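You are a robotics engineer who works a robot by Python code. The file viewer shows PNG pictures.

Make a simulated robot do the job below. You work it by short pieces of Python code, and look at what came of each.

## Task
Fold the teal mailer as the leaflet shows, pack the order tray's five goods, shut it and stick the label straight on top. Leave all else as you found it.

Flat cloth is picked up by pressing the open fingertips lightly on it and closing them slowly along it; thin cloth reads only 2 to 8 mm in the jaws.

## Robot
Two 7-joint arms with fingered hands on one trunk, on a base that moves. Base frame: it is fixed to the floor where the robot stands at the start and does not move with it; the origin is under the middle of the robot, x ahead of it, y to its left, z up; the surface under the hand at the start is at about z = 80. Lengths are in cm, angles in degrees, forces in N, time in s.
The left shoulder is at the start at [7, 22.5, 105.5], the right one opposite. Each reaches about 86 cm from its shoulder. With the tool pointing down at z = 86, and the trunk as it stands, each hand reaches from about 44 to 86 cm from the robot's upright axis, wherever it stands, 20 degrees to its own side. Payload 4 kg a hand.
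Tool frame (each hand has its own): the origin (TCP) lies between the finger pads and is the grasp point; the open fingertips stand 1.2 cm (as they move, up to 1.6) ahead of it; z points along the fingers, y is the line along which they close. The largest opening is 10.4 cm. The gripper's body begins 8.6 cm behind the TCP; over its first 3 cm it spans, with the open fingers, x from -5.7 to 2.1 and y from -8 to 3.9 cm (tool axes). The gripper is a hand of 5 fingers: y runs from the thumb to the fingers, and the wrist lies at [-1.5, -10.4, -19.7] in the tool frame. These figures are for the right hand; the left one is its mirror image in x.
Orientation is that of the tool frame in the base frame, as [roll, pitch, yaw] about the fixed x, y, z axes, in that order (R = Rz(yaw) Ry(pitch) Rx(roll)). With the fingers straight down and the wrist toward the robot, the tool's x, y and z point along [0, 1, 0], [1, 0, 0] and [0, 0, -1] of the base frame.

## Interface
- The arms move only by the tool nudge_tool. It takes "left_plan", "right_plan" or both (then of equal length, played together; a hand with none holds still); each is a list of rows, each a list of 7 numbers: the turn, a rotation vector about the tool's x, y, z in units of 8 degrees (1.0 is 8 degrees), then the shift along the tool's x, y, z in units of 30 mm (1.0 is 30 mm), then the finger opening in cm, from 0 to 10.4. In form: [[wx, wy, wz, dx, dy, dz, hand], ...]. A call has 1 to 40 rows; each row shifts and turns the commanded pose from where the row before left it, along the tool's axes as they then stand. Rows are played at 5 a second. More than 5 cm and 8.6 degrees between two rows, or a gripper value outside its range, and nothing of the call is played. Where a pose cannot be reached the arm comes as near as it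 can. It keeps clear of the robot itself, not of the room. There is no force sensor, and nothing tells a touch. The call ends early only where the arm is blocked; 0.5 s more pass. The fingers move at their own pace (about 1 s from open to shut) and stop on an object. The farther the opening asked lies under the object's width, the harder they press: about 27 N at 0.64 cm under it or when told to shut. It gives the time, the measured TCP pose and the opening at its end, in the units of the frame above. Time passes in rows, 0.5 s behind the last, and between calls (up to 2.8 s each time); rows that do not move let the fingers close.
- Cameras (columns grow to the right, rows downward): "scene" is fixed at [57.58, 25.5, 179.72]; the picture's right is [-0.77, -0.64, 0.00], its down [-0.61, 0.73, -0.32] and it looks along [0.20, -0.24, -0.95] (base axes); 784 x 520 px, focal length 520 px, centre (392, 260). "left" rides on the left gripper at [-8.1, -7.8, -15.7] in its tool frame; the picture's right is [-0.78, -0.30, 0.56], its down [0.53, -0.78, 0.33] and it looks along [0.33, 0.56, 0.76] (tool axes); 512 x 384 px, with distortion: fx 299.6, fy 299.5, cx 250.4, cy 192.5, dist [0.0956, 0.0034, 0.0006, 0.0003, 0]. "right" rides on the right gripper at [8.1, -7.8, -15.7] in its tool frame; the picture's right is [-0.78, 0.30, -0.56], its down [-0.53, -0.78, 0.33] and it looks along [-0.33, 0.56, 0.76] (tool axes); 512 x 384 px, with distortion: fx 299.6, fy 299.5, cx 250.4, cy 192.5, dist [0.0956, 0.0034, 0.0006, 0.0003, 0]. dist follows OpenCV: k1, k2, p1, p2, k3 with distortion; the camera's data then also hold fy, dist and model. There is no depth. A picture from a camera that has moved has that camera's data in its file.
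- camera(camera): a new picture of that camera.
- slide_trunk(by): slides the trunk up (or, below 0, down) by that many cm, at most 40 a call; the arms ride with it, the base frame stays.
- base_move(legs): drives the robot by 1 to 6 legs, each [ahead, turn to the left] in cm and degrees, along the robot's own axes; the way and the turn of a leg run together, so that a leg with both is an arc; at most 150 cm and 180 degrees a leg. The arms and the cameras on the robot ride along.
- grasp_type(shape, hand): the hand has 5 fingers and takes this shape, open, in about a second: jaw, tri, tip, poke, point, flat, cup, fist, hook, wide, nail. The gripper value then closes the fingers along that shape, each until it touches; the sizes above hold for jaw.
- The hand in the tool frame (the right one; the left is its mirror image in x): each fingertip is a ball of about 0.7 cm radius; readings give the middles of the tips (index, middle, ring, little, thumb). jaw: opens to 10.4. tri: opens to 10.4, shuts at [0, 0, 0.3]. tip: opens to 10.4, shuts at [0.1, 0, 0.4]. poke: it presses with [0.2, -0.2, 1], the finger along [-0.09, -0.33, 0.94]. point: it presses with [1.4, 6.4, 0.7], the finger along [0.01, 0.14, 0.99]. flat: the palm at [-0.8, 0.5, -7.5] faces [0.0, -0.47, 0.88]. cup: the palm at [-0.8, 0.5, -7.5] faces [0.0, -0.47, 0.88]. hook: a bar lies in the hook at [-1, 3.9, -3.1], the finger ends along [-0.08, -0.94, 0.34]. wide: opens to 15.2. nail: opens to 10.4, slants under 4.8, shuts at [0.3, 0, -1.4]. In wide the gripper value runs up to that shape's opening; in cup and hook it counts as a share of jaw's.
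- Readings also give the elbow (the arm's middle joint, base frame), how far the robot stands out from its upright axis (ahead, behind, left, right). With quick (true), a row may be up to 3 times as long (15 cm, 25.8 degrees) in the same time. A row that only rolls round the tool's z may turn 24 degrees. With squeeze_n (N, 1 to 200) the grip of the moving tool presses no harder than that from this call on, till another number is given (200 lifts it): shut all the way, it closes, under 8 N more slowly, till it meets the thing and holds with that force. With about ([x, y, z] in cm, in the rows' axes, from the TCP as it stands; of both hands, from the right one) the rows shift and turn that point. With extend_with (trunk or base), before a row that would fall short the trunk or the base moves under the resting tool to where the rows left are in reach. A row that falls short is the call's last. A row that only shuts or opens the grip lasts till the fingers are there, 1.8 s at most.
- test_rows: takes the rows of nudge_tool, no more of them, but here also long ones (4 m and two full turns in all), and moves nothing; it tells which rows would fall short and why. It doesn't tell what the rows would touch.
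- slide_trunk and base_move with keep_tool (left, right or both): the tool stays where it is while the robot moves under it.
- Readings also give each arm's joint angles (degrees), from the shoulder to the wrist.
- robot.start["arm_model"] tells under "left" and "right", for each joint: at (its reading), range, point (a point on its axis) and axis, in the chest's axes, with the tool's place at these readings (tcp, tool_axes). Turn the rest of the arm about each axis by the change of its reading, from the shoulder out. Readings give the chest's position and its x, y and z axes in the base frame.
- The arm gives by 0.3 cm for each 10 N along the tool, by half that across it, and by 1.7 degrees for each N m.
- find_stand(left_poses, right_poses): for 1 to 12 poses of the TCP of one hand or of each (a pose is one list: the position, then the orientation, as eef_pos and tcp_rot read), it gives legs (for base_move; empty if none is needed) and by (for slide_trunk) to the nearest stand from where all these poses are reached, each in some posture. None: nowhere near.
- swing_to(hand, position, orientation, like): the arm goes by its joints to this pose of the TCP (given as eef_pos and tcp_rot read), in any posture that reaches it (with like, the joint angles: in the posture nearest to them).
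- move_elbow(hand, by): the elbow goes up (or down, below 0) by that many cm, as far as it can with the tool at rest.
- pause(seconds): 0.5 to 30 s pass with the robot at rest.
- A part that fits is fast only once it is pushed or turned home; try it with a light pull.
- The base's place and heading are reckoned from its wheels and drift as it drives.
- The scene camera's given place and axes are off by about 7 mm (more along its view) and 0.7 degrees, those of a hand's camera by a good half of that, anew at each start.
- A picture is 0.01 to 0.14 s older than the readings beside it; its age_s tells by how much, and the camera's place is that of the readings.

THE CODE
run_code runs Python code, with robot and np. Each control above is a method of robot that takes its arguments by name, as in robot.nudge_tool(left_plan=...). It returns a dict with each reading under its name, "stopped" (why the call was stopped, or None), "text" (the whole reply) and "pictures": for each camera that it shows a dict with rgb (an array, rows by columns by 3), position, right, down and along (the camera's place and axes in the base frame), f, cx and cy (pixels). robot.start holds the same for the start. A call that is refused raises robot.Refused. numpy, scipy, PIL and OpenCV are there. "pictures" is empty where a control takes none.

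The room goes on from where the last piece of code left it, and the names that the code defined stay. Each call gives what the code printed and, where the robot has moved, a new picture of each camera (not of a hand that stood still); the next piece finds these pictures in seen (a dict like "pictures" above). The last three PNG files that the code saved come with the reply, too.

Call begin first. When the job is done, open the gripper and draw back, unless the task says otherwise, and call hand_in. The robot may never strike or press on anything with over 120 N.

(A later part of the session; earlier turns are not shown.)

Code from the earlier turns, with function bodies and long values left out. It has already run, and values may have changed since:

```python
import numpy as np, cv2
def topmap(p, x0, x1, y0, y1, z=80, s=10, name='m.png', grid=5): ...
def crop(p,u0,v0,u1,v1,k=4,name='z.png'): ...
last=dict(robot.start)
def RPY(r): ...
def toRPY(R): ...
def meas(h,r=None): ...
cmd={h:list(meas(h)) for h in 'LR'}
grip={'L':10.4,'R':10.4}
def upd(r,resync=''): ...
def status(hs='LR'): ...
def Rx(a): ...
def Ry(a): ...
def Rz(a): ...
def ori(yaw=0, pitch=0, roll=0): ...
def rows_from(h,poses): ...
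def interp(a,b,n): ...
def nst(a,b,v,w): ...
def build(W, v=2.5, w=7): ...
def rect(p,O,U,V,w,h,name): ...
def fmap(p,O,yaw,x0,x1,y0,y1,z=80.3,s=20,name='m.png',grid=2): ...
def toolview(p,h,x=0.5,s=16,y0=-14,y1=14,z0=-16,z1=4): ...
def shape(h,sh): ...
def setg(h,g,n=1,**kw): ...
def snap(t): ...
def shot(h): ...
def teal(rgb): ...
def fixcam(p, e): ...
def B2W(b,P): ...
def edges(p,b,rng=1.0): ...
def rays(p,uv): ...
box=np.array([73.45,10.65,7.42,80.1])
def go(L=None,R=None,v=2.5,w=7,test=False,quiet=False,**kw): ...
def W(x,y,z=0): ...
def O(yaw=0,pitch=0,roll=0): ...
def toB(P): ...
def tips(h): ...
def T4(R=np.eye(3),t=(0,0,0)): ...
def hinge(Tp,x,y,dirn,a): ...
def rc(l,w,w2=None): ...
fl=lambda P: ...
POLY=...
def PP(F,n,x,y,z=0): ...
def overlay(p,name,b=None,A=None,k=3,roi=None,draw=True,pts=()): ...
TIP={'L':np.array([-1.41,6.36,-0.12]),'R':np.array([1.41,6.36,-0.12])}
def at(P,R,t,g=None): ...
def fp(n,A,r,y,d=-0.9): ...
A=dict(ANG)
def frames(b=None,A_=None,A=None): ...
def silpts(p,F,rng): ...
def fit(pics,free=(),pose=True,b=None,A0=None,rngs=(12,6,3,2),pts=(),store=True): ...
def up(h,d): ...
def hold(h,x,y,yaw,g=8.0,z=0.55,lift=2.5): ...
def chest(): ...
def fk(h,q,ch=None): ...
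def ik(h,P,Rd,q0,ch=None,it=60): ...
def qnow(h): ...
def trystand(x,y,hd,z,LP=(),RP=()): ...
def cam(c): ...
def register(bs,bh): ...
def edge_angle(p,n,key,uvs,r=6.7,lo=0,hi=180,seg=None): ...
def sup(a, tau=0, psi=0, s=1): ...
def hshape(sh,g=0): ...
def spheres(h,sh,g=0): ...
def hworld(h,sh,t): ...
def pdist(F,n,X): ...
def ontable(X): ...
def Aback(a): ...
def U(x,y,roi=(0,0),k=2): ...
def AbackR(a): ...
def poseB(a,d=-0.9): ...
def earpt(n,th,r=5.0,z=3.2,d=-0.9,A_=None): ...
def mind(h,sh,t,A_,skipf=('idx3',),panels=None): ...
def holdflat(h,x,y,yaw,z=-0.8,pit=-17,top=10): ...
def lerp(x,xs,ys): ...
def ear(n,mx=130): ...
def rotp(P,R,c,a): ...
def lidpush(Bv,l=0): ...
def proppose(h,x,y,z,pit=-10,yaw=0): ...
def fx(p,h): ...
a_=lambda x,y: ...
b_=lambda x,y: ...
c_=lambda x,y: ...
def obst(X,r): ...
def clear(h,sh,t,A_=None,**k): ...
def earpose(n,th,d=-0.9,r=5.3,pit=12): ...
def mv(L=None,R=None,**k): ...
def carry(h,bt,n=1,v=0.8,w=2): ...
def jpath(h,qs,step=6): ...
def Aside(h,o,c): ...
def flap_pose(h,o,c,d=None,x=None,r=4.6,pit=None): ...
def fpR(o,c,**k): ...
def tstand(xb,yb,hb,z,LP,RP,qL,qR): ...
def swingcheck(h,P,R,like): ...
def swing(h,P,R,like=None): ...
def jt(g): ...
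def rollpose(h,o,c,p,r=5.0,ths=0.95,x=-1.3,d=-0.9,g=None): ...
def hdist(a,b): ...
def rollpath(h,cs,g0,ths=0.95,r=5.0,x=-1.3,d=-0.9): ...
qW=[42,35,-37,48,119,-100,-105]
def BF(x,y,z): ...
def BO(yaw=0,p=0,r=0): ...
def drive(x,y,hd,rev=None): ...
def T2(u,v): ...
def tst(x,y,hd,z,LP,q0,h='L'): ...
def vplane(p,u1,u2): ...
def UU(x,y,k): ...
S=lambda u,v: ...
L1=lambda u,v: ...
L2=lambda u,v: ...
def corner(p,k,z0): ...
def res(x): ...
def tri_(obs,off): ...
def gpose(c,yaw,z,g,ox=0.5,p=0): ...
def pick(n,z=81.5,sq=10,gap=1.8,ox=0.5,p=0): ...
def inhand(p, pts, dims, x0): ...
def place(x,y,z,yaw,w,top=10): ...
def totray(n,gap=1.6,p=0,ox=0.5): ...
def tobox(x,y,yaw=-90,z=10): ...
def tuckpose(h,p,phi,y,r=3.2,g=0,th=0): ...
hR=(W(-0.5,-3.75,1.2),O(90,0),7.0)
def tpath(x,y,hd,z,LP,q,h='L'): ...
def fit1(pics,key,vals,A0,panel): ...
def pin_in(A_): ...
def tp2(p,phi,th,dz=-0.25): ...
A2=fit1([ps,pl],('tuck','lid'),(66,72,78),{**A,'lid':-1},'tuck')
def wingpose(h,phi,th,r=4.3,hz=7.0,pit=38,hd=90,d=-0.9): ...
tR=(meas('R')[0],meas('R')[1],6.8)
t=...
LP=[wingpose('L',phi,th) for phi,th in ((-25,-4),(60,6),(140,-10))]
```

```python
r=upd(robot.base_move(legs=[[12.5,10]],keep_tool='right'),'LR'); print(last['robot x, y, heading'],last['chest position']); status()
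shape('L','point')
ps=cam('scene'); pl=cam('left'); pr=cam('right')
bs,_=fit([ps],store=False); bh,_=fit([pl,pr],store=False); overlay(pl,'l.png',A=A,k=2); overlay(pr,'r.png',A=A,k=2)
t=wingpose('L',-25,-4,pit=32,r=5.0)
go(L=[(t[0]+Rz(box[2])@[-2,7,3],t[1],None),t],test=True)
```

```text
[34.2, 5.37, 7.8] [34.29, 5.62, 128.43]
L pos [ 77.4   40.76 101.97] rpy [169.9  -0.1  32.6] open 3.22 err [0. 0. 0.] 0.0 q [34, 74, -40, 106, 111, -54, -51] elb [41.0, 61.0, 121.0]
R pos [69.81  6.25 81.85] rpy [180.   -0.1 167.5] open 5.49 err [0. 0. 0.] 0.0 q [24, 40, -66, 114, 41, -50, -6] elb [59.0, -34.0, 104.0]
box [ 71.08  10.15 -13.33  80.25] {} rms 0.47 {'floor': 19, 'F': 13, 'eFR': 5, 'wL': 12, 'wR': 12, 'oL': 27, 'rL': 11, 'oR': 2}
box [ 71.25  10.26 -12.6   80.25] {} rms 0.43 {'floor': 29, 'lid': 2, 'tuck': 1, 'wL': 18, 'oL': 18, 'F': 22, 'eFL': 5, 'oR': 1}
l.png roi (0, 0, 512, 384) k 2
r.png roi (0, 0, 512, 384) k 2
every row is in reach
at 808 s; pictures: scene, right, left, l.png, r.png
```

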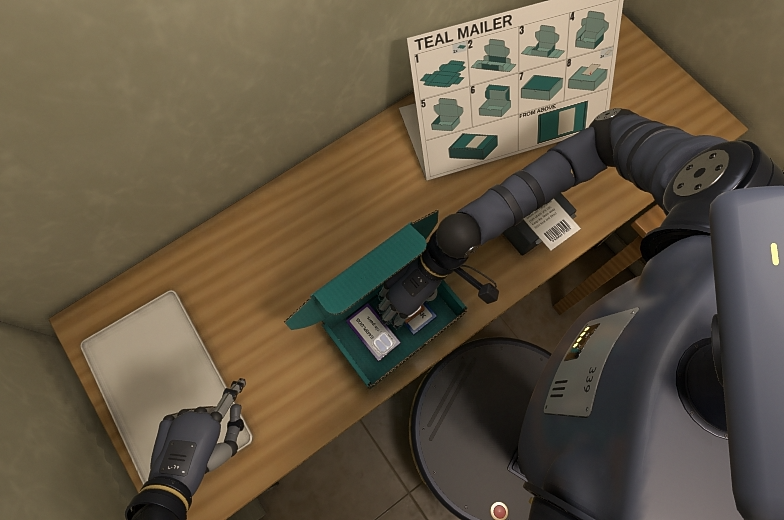

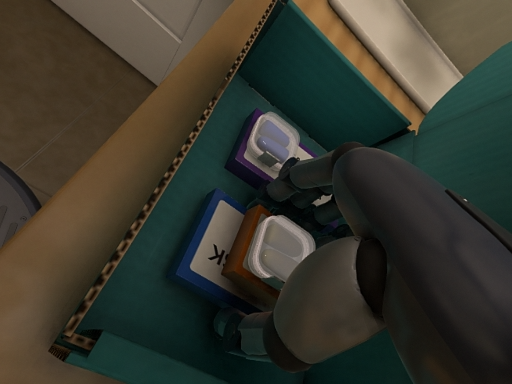

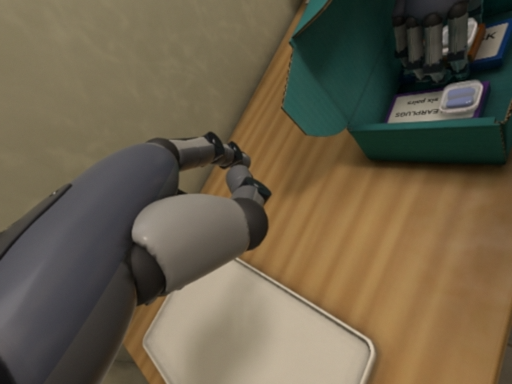

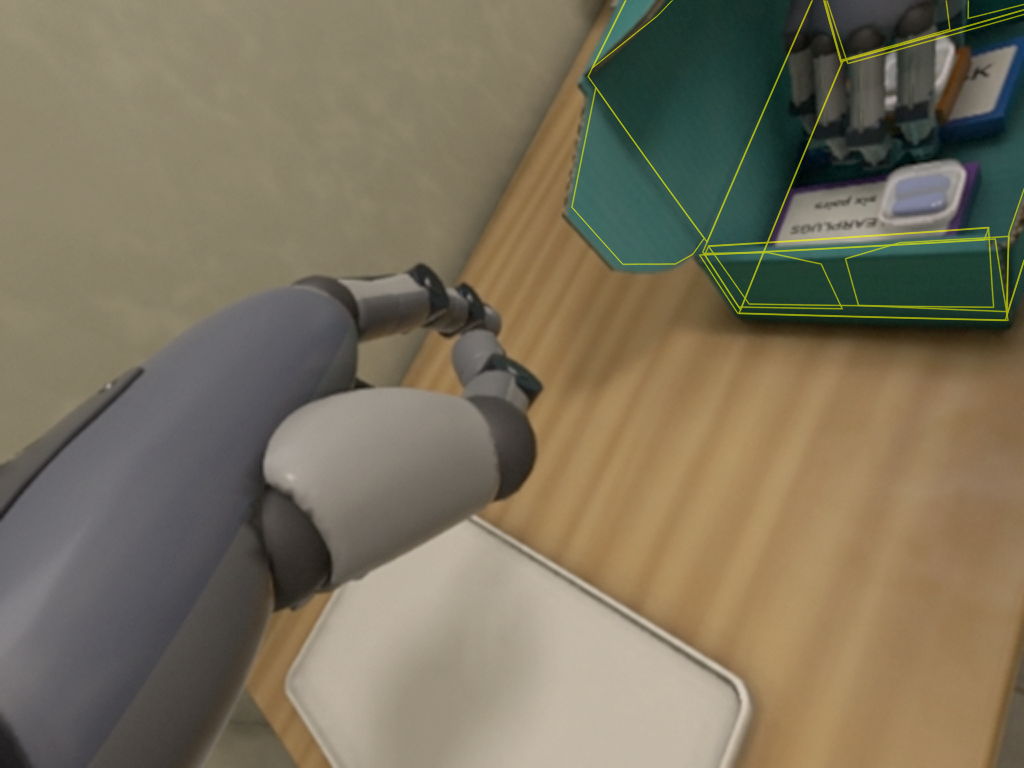

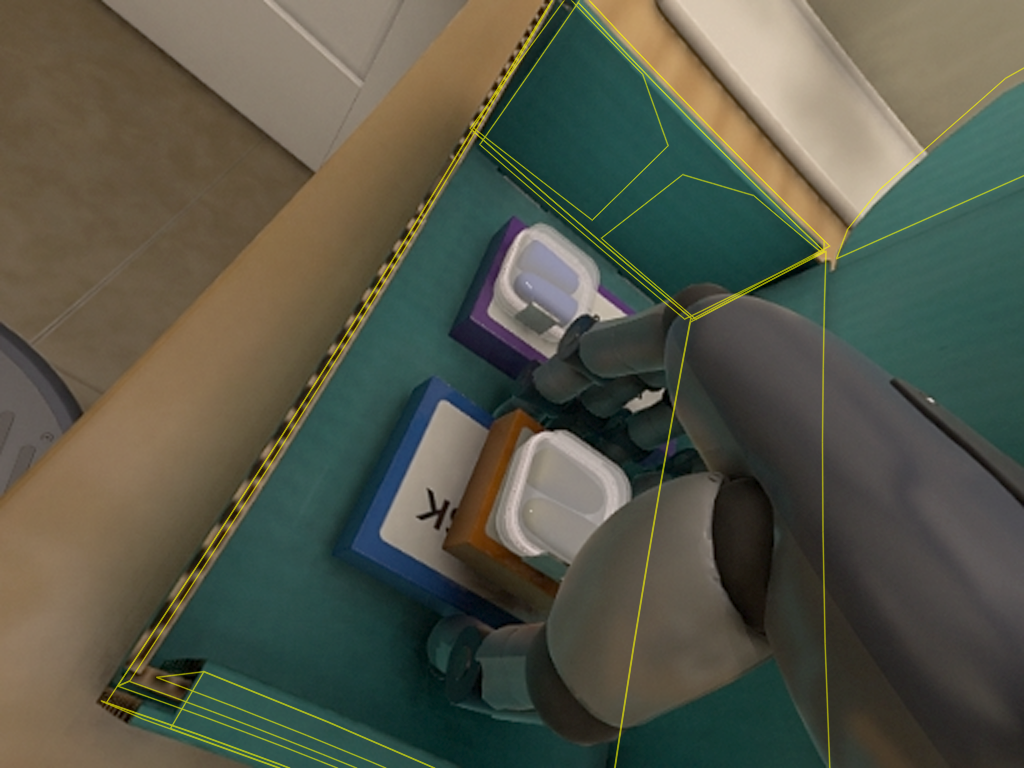

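```python
print(grip,last['right_fingertips'])
mv(R=[up('R',-0.35)],v=0.5)
go(R=[(None,None,6.2),(None,None,6.6),(None,None,7.0),(None,None,7.0)])
print(last['right_fingertips']); print(toB(tips('R')))
pr=cam('right'); overlay(pr,'r.png',A=A,k=2,draw=False)
```

```text
{'L': 0.01, 'R': np.float64(6.8)} [[0.6, 3.44, 0.38], [-1.08, 3.41, 0.32], [-2.8, 3.38, -0.01], [-4.24, 3.0, -1.19], [0.01, -3.75, 0.31]]
R pos [69.81  6.27 81.47] rpy [180.   -0.1 167.4] open 5.49 err [ 0.    0.02 -0.03] 0.1 q [24, 39, -66, 114, 41, -50, -6] elb [58.0, -34.0, 104.0]
R pos [69.8   6.27 81.49] rpy [180.   -0.1 167.4] open 6.9 err [-0.01  0.02 -0.01] 0.1 q [24, 39, -66, 114, 41, -50, -6] elb [58.0, -34.0, 104.0]
[[0.52, 4.19, 0.37], [-1.07, 4.29, 0.28], [-2.84, 4.22, 0.04], [-4.2, 4.23, -1.26], [0.0, -4.35, 0.27]]
[[-0.75  0.42  0.87]
 [ 0.83  0.52  0.96]
 [ 2.61  0.46  1.2 ]
 [ 3.97  0.47  2.49]
 [-0.2  -8.12  0.97]]
r.png roi (0, 0, 512, 384) k 2
at 811 s; pictures: scene, right, left, r.png
```

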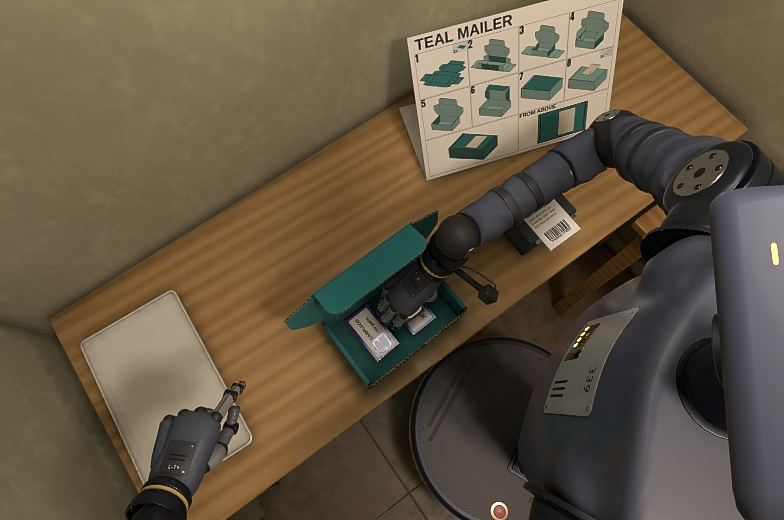

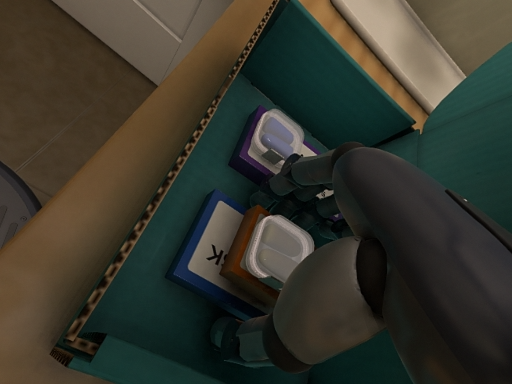

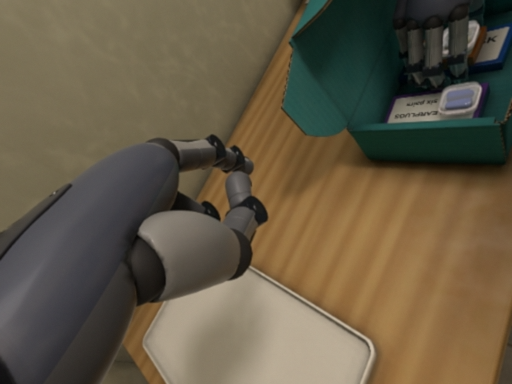

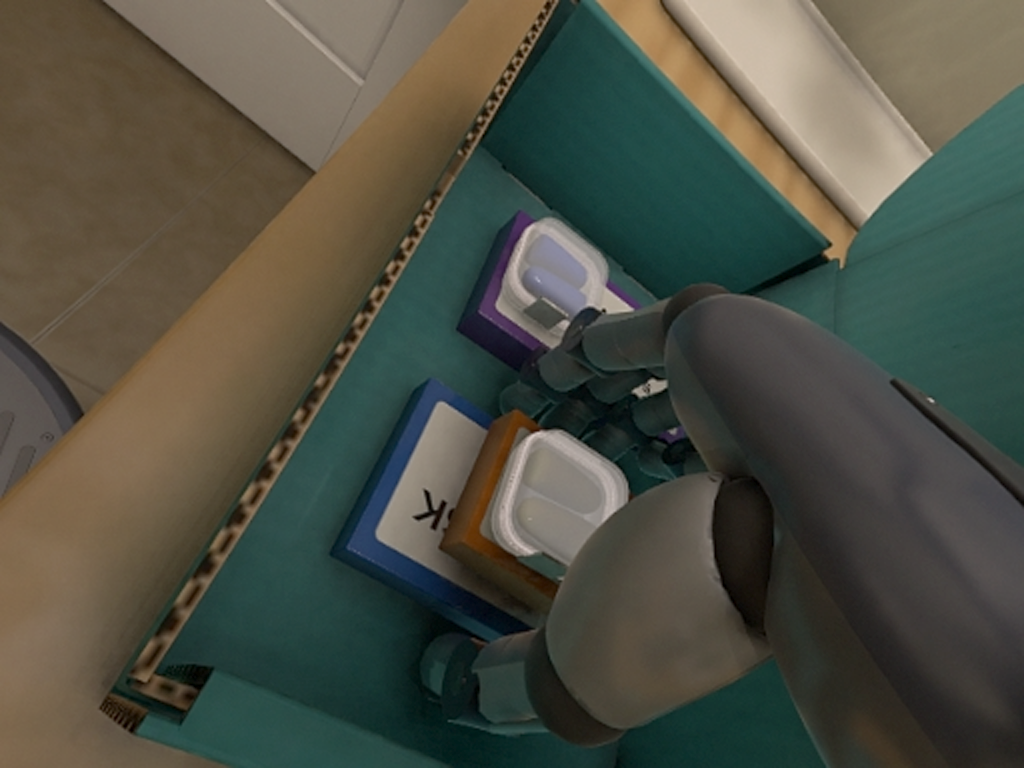

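```python
box[:]=[71.15,10.2,-12.9,80.25]; A['lid']=-4.5
mv(R=[(np.r_[cmd['R'][0][:2],80.8],)],v=0.6)
t=wingpose('L',-22,-4.5,pit=34,r=4.8)
mv(L=[(t[0]+Rz(box[2])@[-1,7,3],t[1],None),t],v=2)
ps=cam('scene'); overlay(ps,'s0.png',A=A,k=4)
mv(L=[wingpose('L',phi,th,pit=34,r=4.4) for phi,th in ((-8,-4.5),(4,-1),(15,3),(28,5),(40,5),(50,4),(60,3))],v=1.0)
ps=cam('scene'); pl=cam('left'); pr=cam('right')
A2={**A,'wL':60,'lid':3}
overlay(ps,'s.png',A=A2,k=4); overlay(pl,'l.png',A=A2,k=2)
```

```text
R pos [69.83  6.4  81.37] rpy [179.7   0.  167.4] open 6.88 err [0.02 0.15 0.57] 0.3 q [24, 39, -66, 113, 41, -50, -7] elb [59.0, -33.0, 104.0]
left hand would fall short: row 8 (row 8: the arm is stretched; short by 0.4 cm and 1.0 degrees; another posture of the arm reaches the last pose; with extend_with the robot looks for a place from which the rows are in reach)
left fingertips at the last pose, as now bent (base frame): [[84.1, 21.9, 93.7], [88.3, 30.1, 94.5], [89.9, 30.3, 94.9], [91.3, 30.3, 95.2], [84.6, 26.0, 94.2]]

Traceback (most recent call last):
  File "code175", line 4, in <module>
    mv(L=[(t[0]+Rz(box[2])@[-1,7,3],t[1],None),t],v=2)
    ~~^^^^^^^^^^^^^^^^^^^^^^^^^^^^^^^^^^^^^^^^^^^^^^^^
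  File "code72", line 6, in mv
    if not ok: print(f.getvalue()); raise RuntimeError('not in reach')
                                    ^^^^^^^^^^^^^^^^^^^^^^^^^^^^^^^^^^
RuntimeError: not in reach
at 812 s; pictures: scene
```

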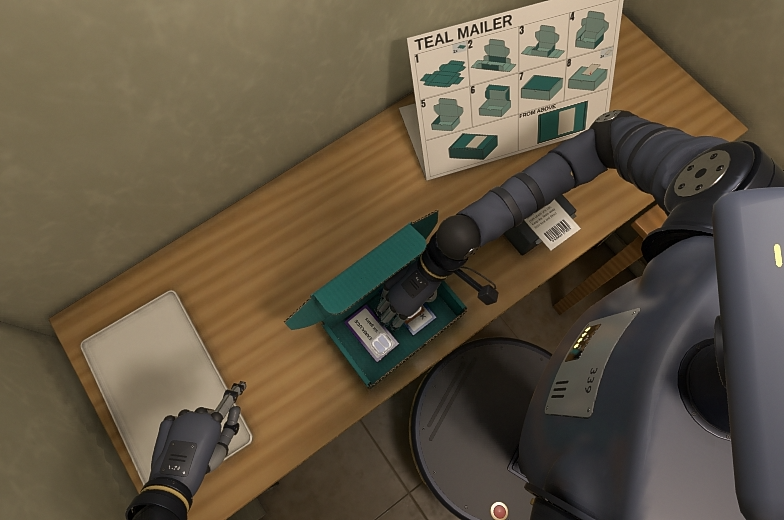

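```python
c0=[cmd['R'][0].copy(),cmd['R'][1].copy()]
mv(R=[up('R',0.7)],v=0.6,quiet=True)
r=upd(robot.slide_trunk(by=-5,keep_tool='right'),'LR'); status()
mv(R=[(c0[0],c0[1],7.0)],v=0.6)
t=wingpose('L',-16,-4.5,pit=34,r=4.6,hd=87)
mv(L=[(t[0]+Rz(box[2])@[-1,7,3],t[1],None),t],v=2)
ps=cam('scene'); overlay(ps,'s0.png',A=A,k=4)
mv(L=[wingpose('L',phi,th,pit=34,r=4.4,hd=87) for phi,th in ((-8,-4.5),(4,-1),(15,3),(28,5),(40,5),(50,4),(60,3))],v=1.0)
ps=cam('scene'); pl=cam('left'); pr=cam('right')
A2={**A,'wL':60,'lid':3}
overlay(ps,'s.png',A=A2,k=4); overlay(pl,'l.png',A=A2,k=2)
```

```text
L pos [77.29 40.86 96.97] rpy [169.7  -0.1  32.5] open 9.62 err [0. 0. 0.] 0.0 q [34, 74, -40, 106, 111, -54, -52] elb [41.0, 61.0, 116.0]
R pos [69.62  6.   81.61] rpy [180.    0.  167.4] open 6.9 err [0. 0. 0.] 0.0 q [27, 41, -64, 121, 43, -57, -3] elb [60.0, -34.0, 101.0]
R pos [69.84  6.44 81.39] rpy [179.5  -0.1 167.5] open 6.84 err [0.03 0.19 0.59] 0.5 q [27, 40, -64, 120, 43, -56, -3] elb [59.0, -34.0, 101.0]
L pos [86.06 26.71 89.91] rpy [146.    0.   -9.6] open 9.62 err [ 0.1  -0.24 -0.27] 0.3 q [51, 27, -46, 49, 120, -94, -99] elb [60.0, 46.0, 106.0]
s0.png roi (247, 175, 497, 422) k 4
L pos [79.63 27.07 90.17] rpy [145.9   0.   -9.4] open 9.62 err [ 0.18 -0.14 -0.05] 0.5 q [39, 38, -43, 72, 122, -88, -92] elb [54.0, 50.0, 104.0]
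s.png roi (280, 181, 497, 422) k 4
l.png roi (0, 0, 512, 384) k 2
at 821 s; pictures: scene, right, left, s0.png, s.png, l.png
```

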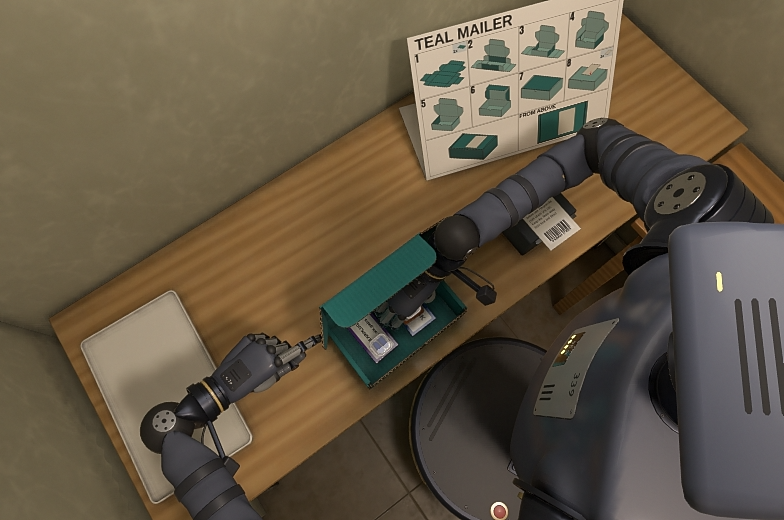

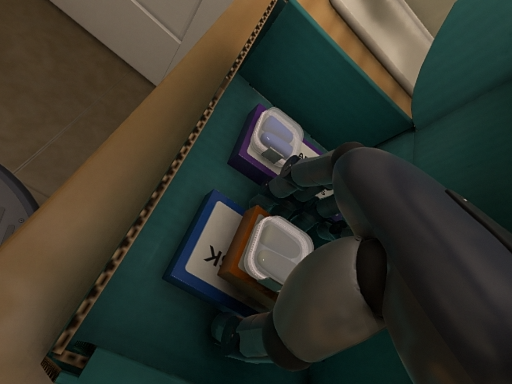

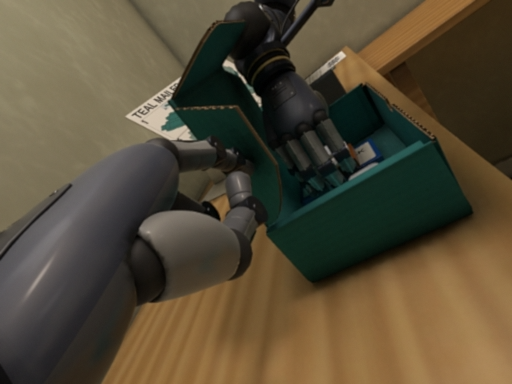

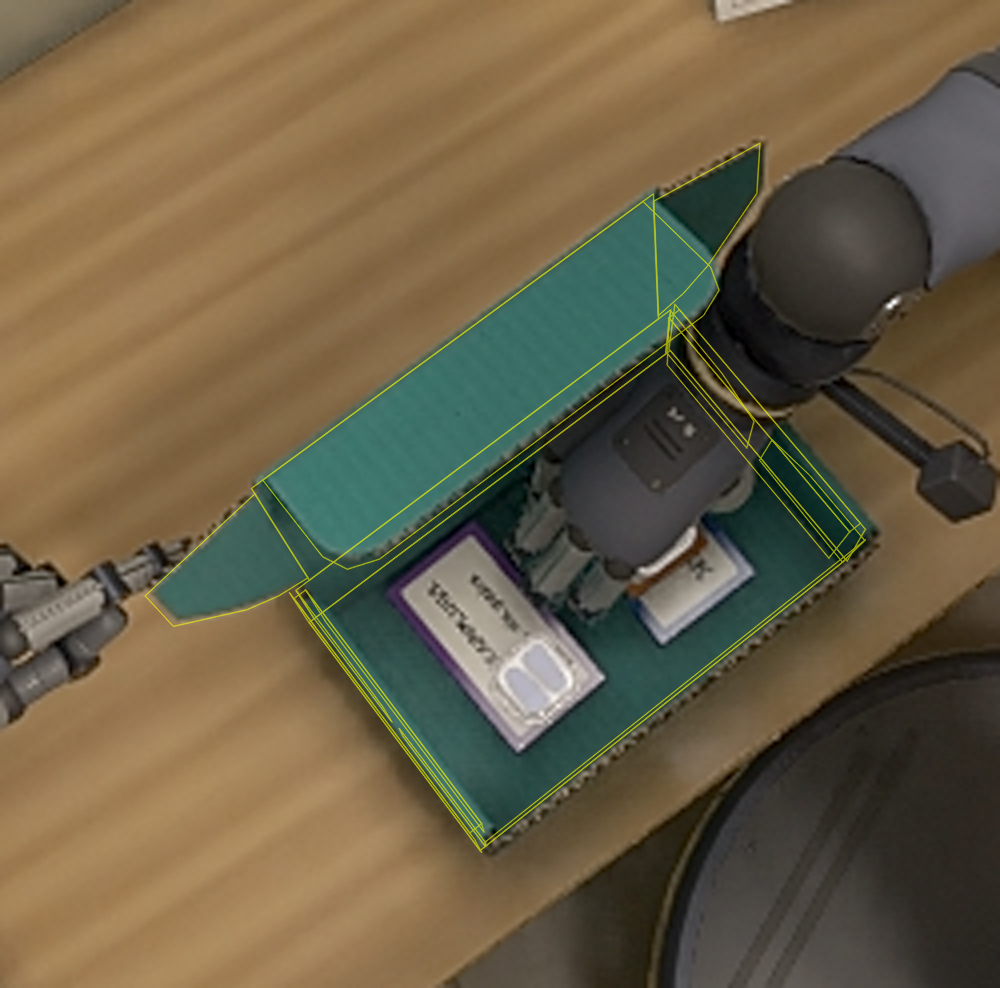

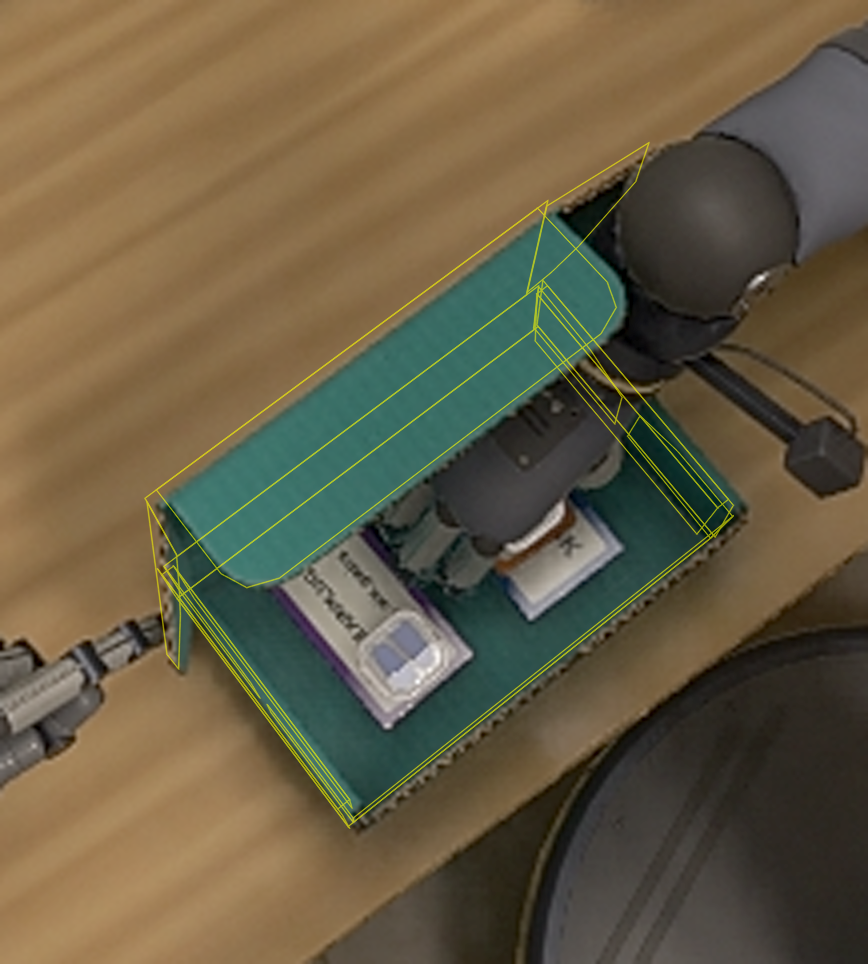

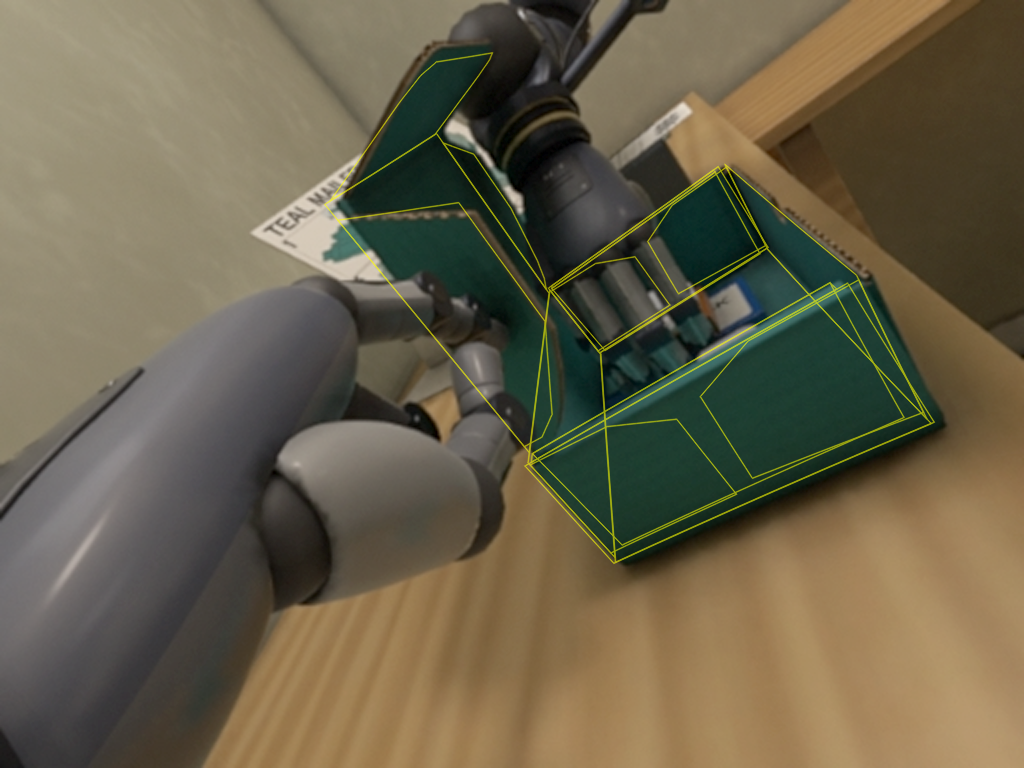

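```python
box[:2]=W(-0.3,0)[:2]
mv(L=[wingpose('L',phi,th,pit=34,r=4.3,hd=87) for phi,th in ((72,3),(84,1),(96,-1),(108,-4),(118,-6),(128,-8))],v=1.0)
ps=cam('scene'); pl=cam('left'); pr=cam('right')
A2={**A,'wL':128,'lid':-8}
overlay(ps,'s.png',A=A2,k=4); overlay(pl,'l.png',A=A2,k=2); overlay(pr,'r.png',A=A2,k=2)
```

```text
L pos [78.89 22.33 90.9 ] rpy [145.9   0.1  -9.8] open 0.0 err [0.05 0.02 0.02] 0.2 q [38, 36, -45, 78, 121, -82, -88] elb [54.0, 50.0, 103.0]
s.png roi (272, 173, 498, 423) k 4
l.png roi (0, 0, 512, 384) k 2
r.png roi (0, 0, 512, 384) k 2
at 823 s; pictures: scene, left, s.png, l.png, r.png
```

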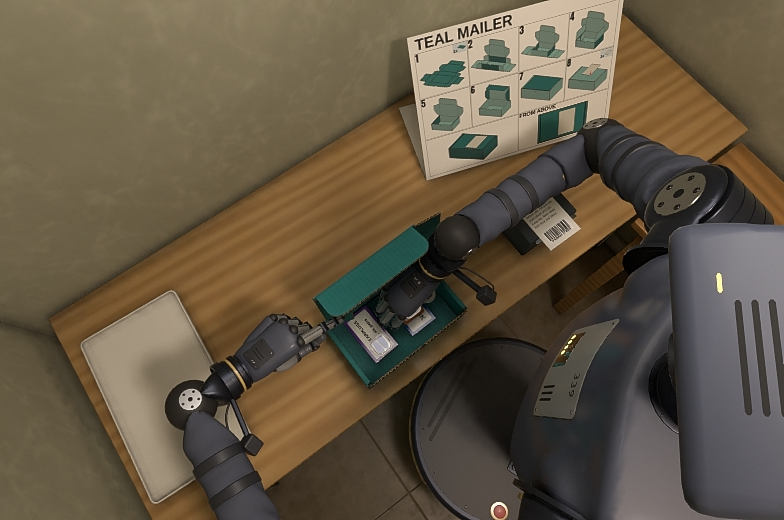

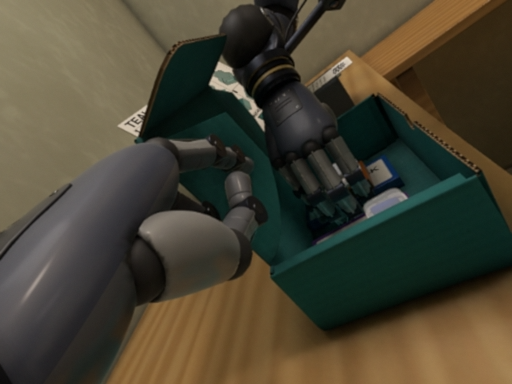

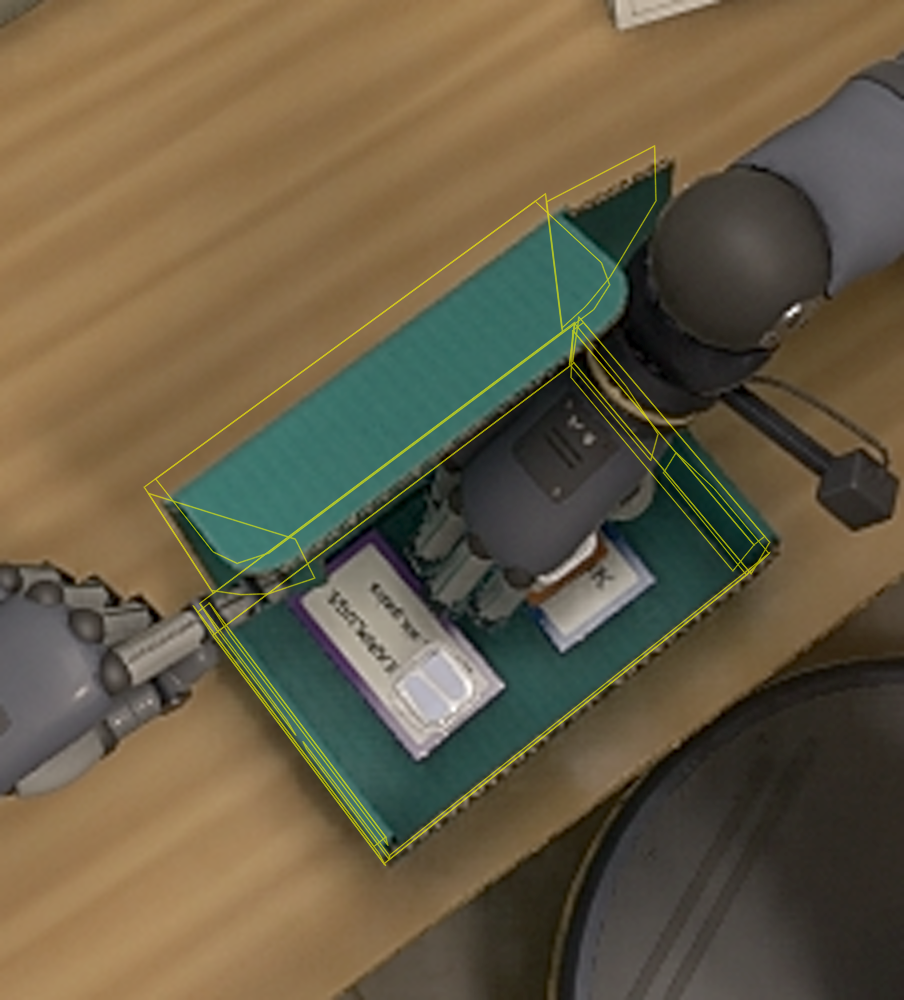

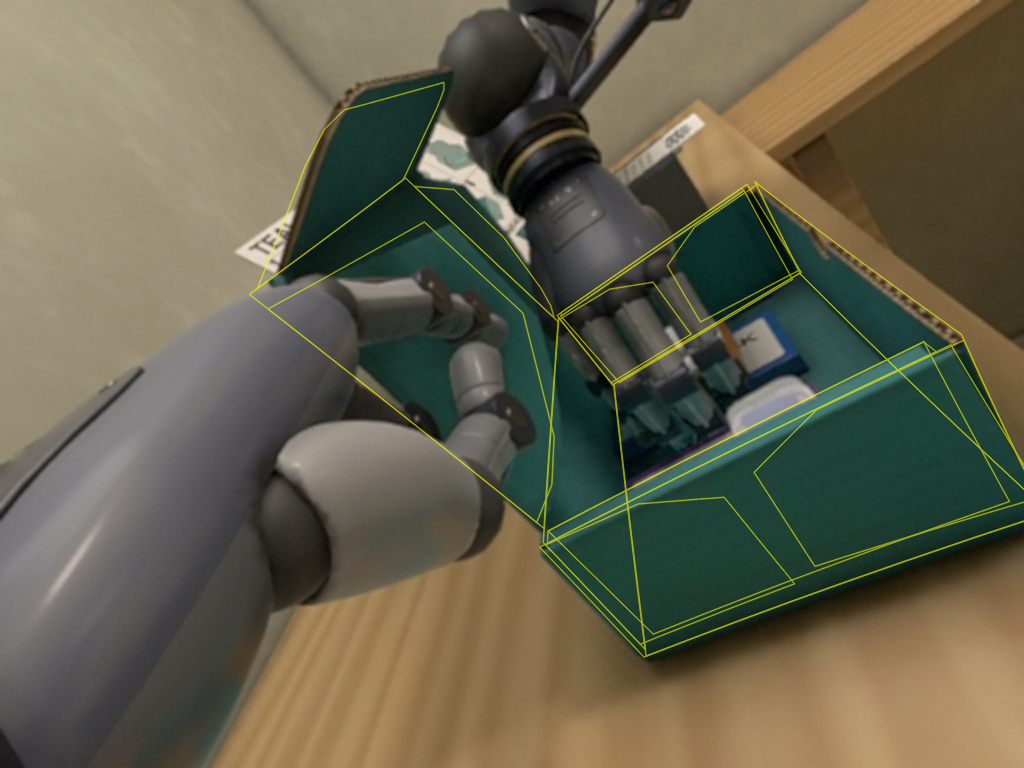

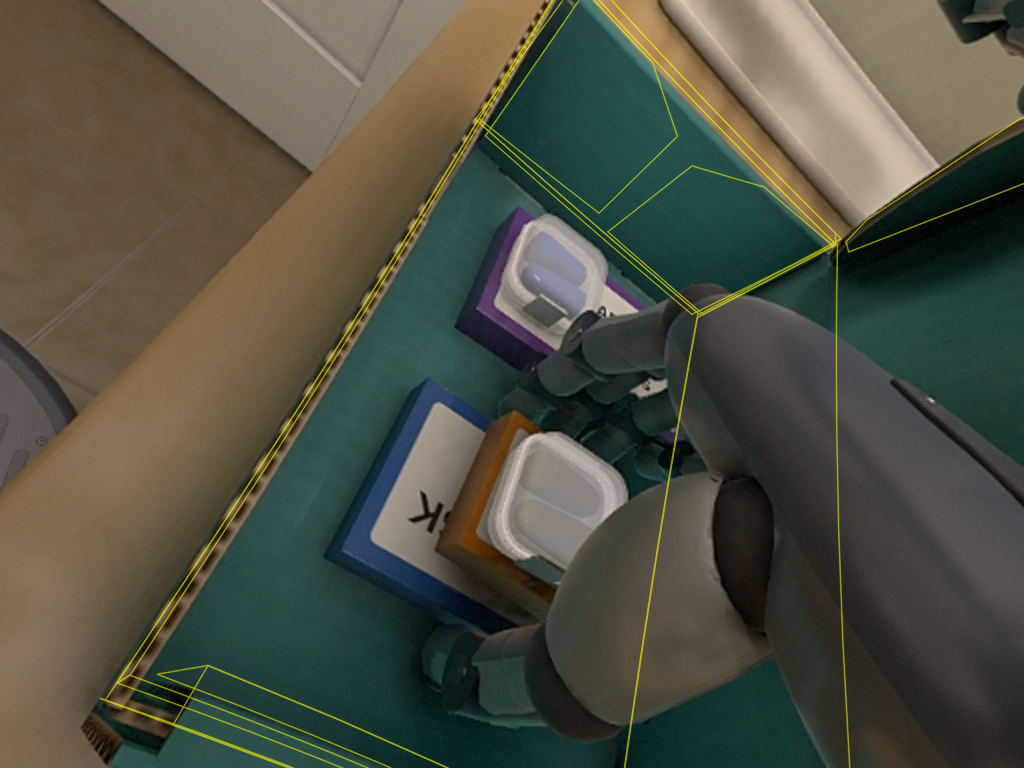

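```python
mv(L=[wingpose('L',phi,th,pit=34,r=4.3,hd=87) for phi,th in ((116,-5),(104,-3),(92,-2),(78,-2),(64,-2))],v=1.0)
mv(L=[(cmd['L'][0]+Rz(box[2])@[-5,3,2],None,None)],v=2,quiet=True)
ps=cam('scene'); pl=cam('left'); pr=cam('right')
A2={**A,'wL':92,'lid':-2,'tuck':74}
overlay(ps,'s.png',A=A2,k=4); overlay(pl,'l.png',A=A2,k=2); overlay(pr,'r.png',A=A2,k=2)
```

```text
L pos [79.73 26.69 90.65] rpy [145.9   0.   -9.7] open 9.59 err [ 0.15 -0.2   0.13] 0.2 q [40, 38, -43, 72, 122, -88, -92] elb [54.0, 50.0, 104.0]
s.png roi (277, 178, 498, 423) k 4
l.png roi (0, 0, 512, 384) k 2
r.png roi (0, 0, 512, 384) k 2
at 826 s; pictures: scene, left, s.png, l.png, r.png
```

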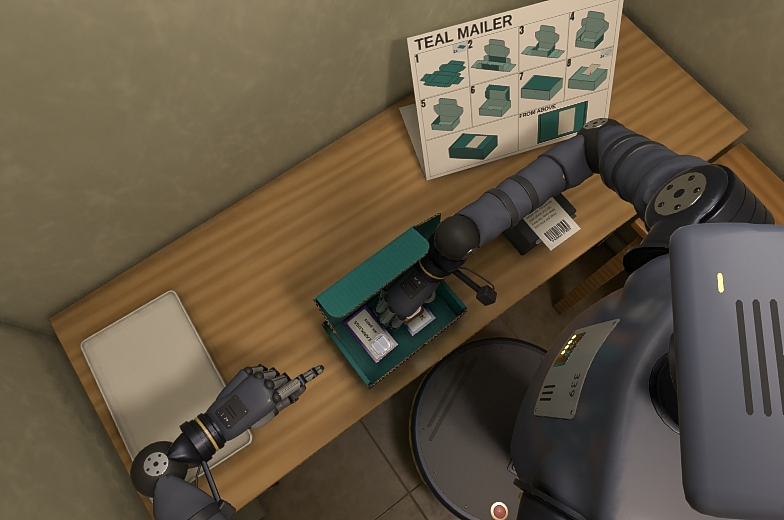

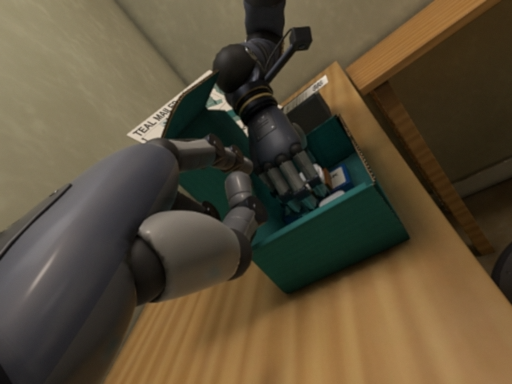

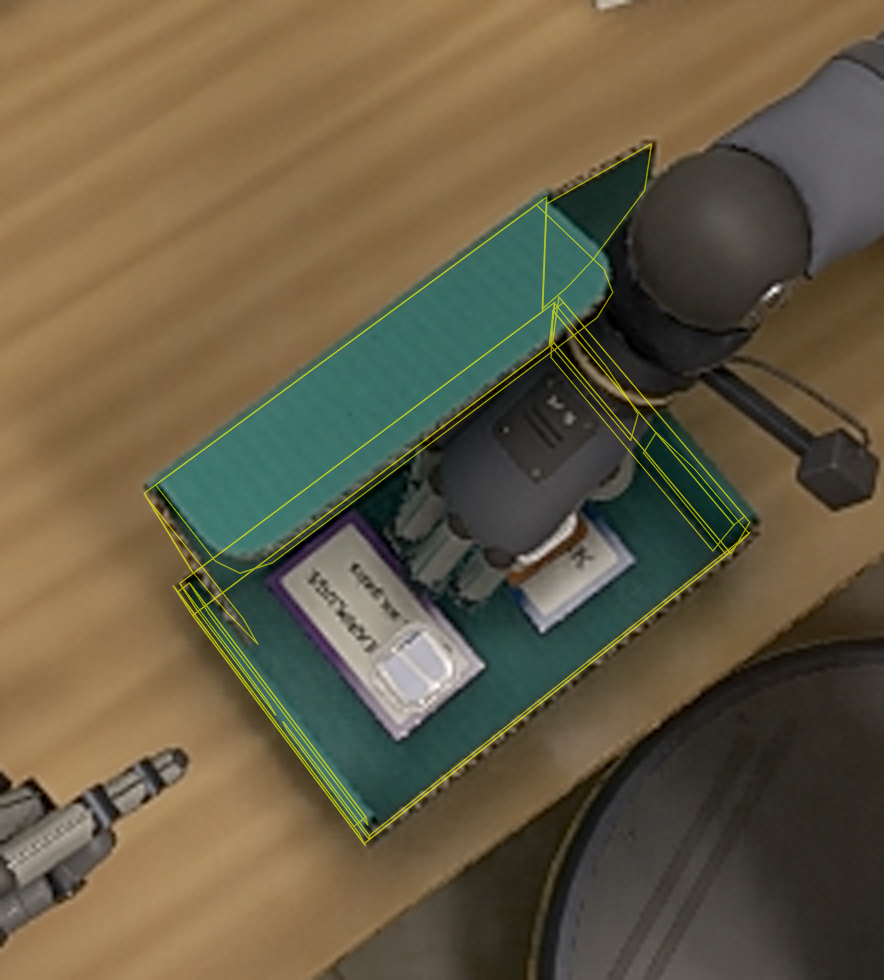

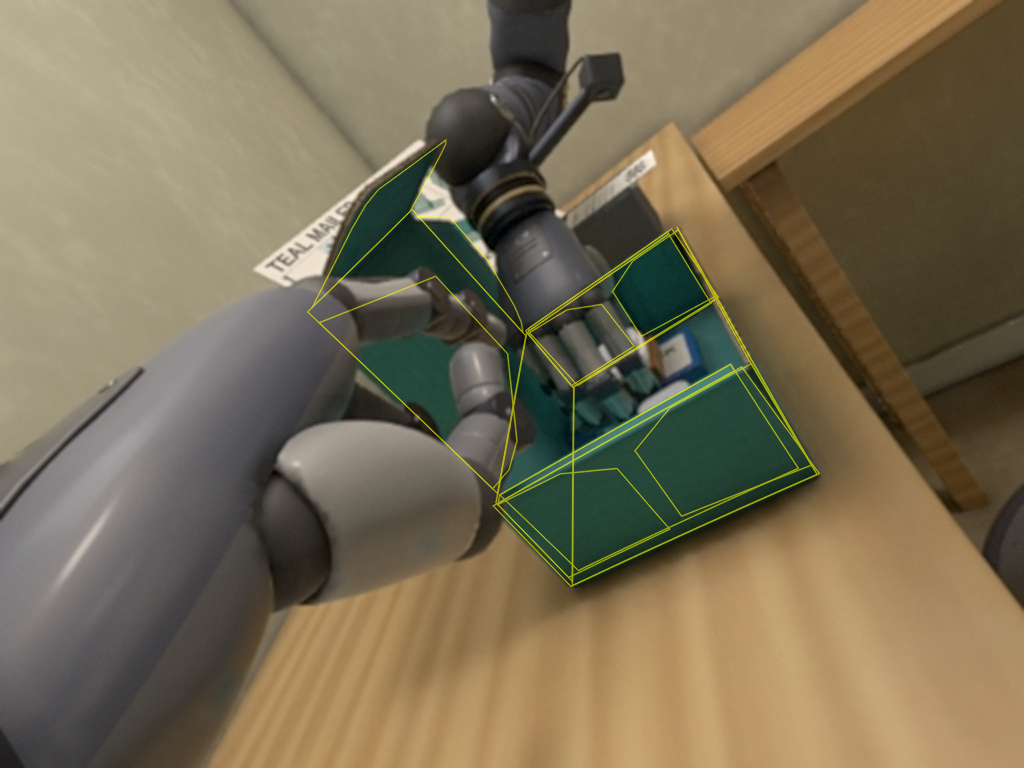

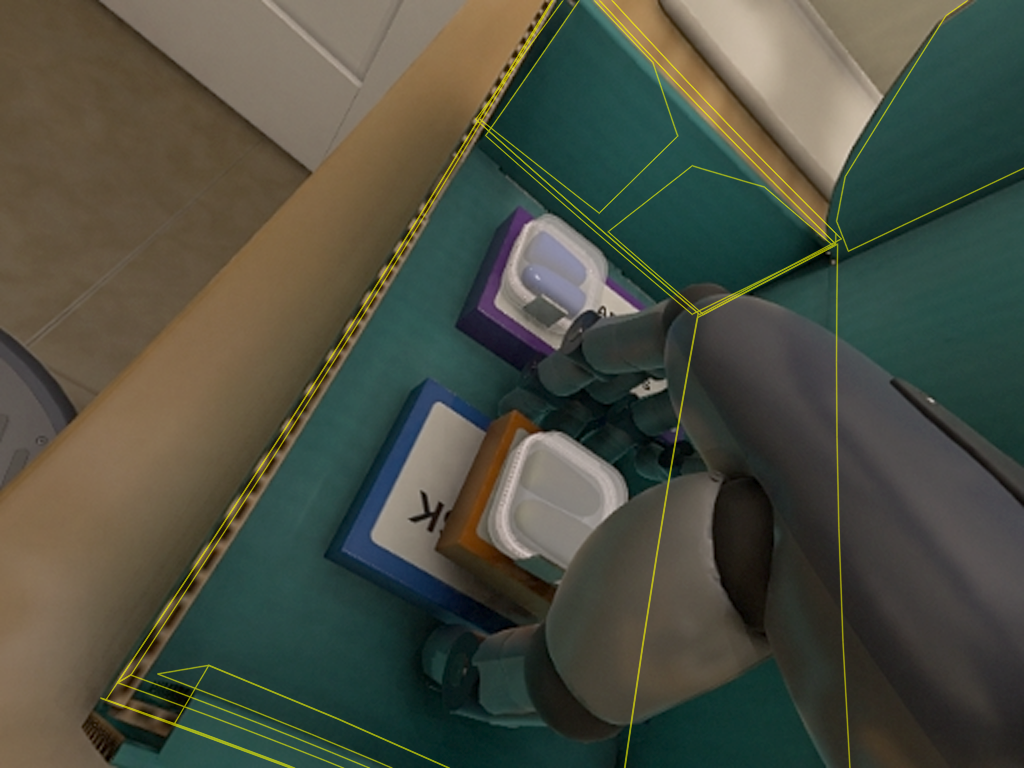

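```python
mv(L=[wingpose('L',76,-2,pit=34,r=4.3,hd=87)],v=2,quiet=True)
mv(L=[wingpose('L',phi,th,pit=34,r=4.3,hd=87) for phi,th in ((90,-2),(104,-3),(118,-5),(131,-6))],v=1.0,quiet=True)
mv(L=[wingpose('L',phi,th,pit=34,r=4.3,hd=87) for phi,th in ((118,-5),(104,-3),(92,-2),(78,-2))],v=1.0,quiet=True)
mv(L=[(cmd['L'][0]+Rz(box[2])@[-3,4,2],None,None),(W(-16,18,17),O(-35,25),None)],v=2.5,w=6)
ps=cam('scene'); pl=cam('left'); pr=cam('right')
A2={**A,'wL':95,'lid':-3,'tuck':73}
overlay(ps,'s.png',A=A2,k=8,roi=(295,270,395,370),draw=False); overlay(pl,'l.png',A=A2,k=2)
```

```text
L pos [59.73 31.3  97.21] rpy [154.6   0.   41.4] open 0.0 err [0. 0. 0.] 0.0 q [56, 108, -98, 144, 165, -11, -111] elb [27.0, 60.0, 127.0]
Traceback (most recent call last):
  File "code179", line 4, in <module>
    mv(L=[(cmd['L'][0]+Rz(box[2])@[-3,4,2],None,None),(W(-16,18,17),O(-35,25),None)],v=2.5,w=6)
    ~~^^^^^^^^^^^^^^^^^^^^^^^^^^^^^^^^^^^^^^^^^^^^^^^^^^^^^^^^^^^^^^^^^^^^^^^^^^^^^^^^^^^^^^^^^
  File "code72", line 7, in mv
    return go(L=L,R=R,**k)
  File "code13", line 25, in go
    if bad: raise RuntimeError('move ended early')
            ^^^^^^^^^^^^^^^^^^^^^^^^^^^^^^^^^^^^^^
RuntimeError: move ended early
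at 834 s; pictures: scene, left
```

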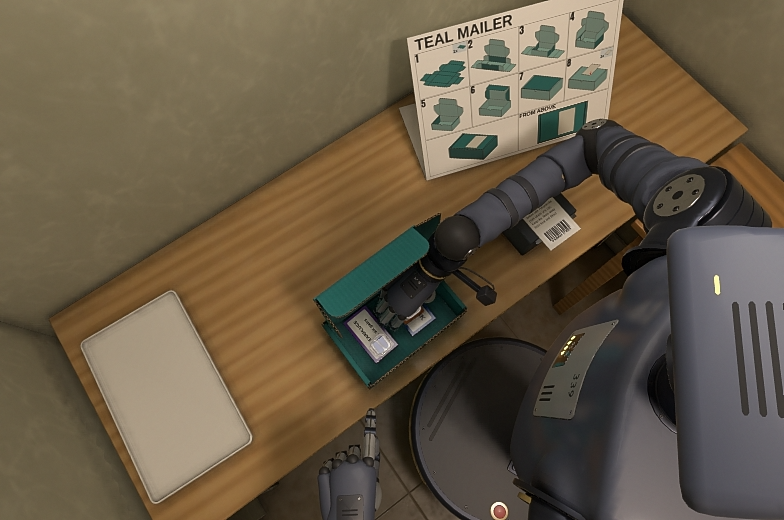

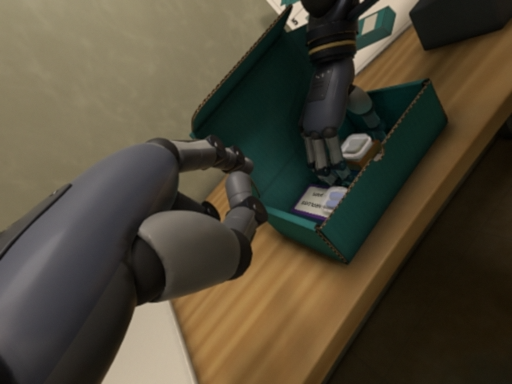

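```python
A.update(wL=94,lid=-3,tuck=73)
mv(L=[(np.array([68,34,97.]),O(-45,15),None),(np.array([70,32,96.]),O(-50,5),None)],v=2,w=6)
for x,y,z in ((-0.3,-3.9,1.2),(-0.8,-3.9,3),(-2,-3.9,5.5),(-3.5,-4,7),(-4.5,-4.5,9),(-7,-6,11),(-9,-10,14)):
    print((x,y,z),mind('R','jaw',(W(x,y,z),O(90,0),7),A,skipf=(),panels=[n for n in POLY if n!='floor']))
ps=cam('scene'); pl=cam('left')
overlay(ps,'s.png',A=A,k=8,roi=(295,270,395,370)); overlay(pl,'l.png',A=A,k=2)
```

```text
L pos [69.9  31.96 95.73] rpy [175.4   0.   27.3] open 0.0 err [-0.1  -0.04 -0.27] 0.4 q [31, 75, -44, 126, 93, -52, -32] elb [40.0, 61.0, 116.0]
(-0.3, -3.9, 1.2) (np.float64(0.8), 'tuck:wrist')
(-0.8, -3.9, 3) (np.float64(0.2), 'tuck:flange')
(-2, -3.9, 5.5) (np.float64(-0.1), 'tuck:flange')
(-3.5, -4, 7) (np.float64(1.0), 'tuck:flange')
(-4.5, -4.5, 9) (np.float64(1.3), 'tuck:palm')
(-7, -6, 11) (np.float64(3.1), 'F:idx3')
(-9, -10, 14) (np.float64(5.0), 'tuck:palm')
s.png roi (295, 270, 395, 370) k 8
l.png roi (0, 0, 512, 384) k 2
at 836 s; pictures: scene, left, s.png, l.png
```

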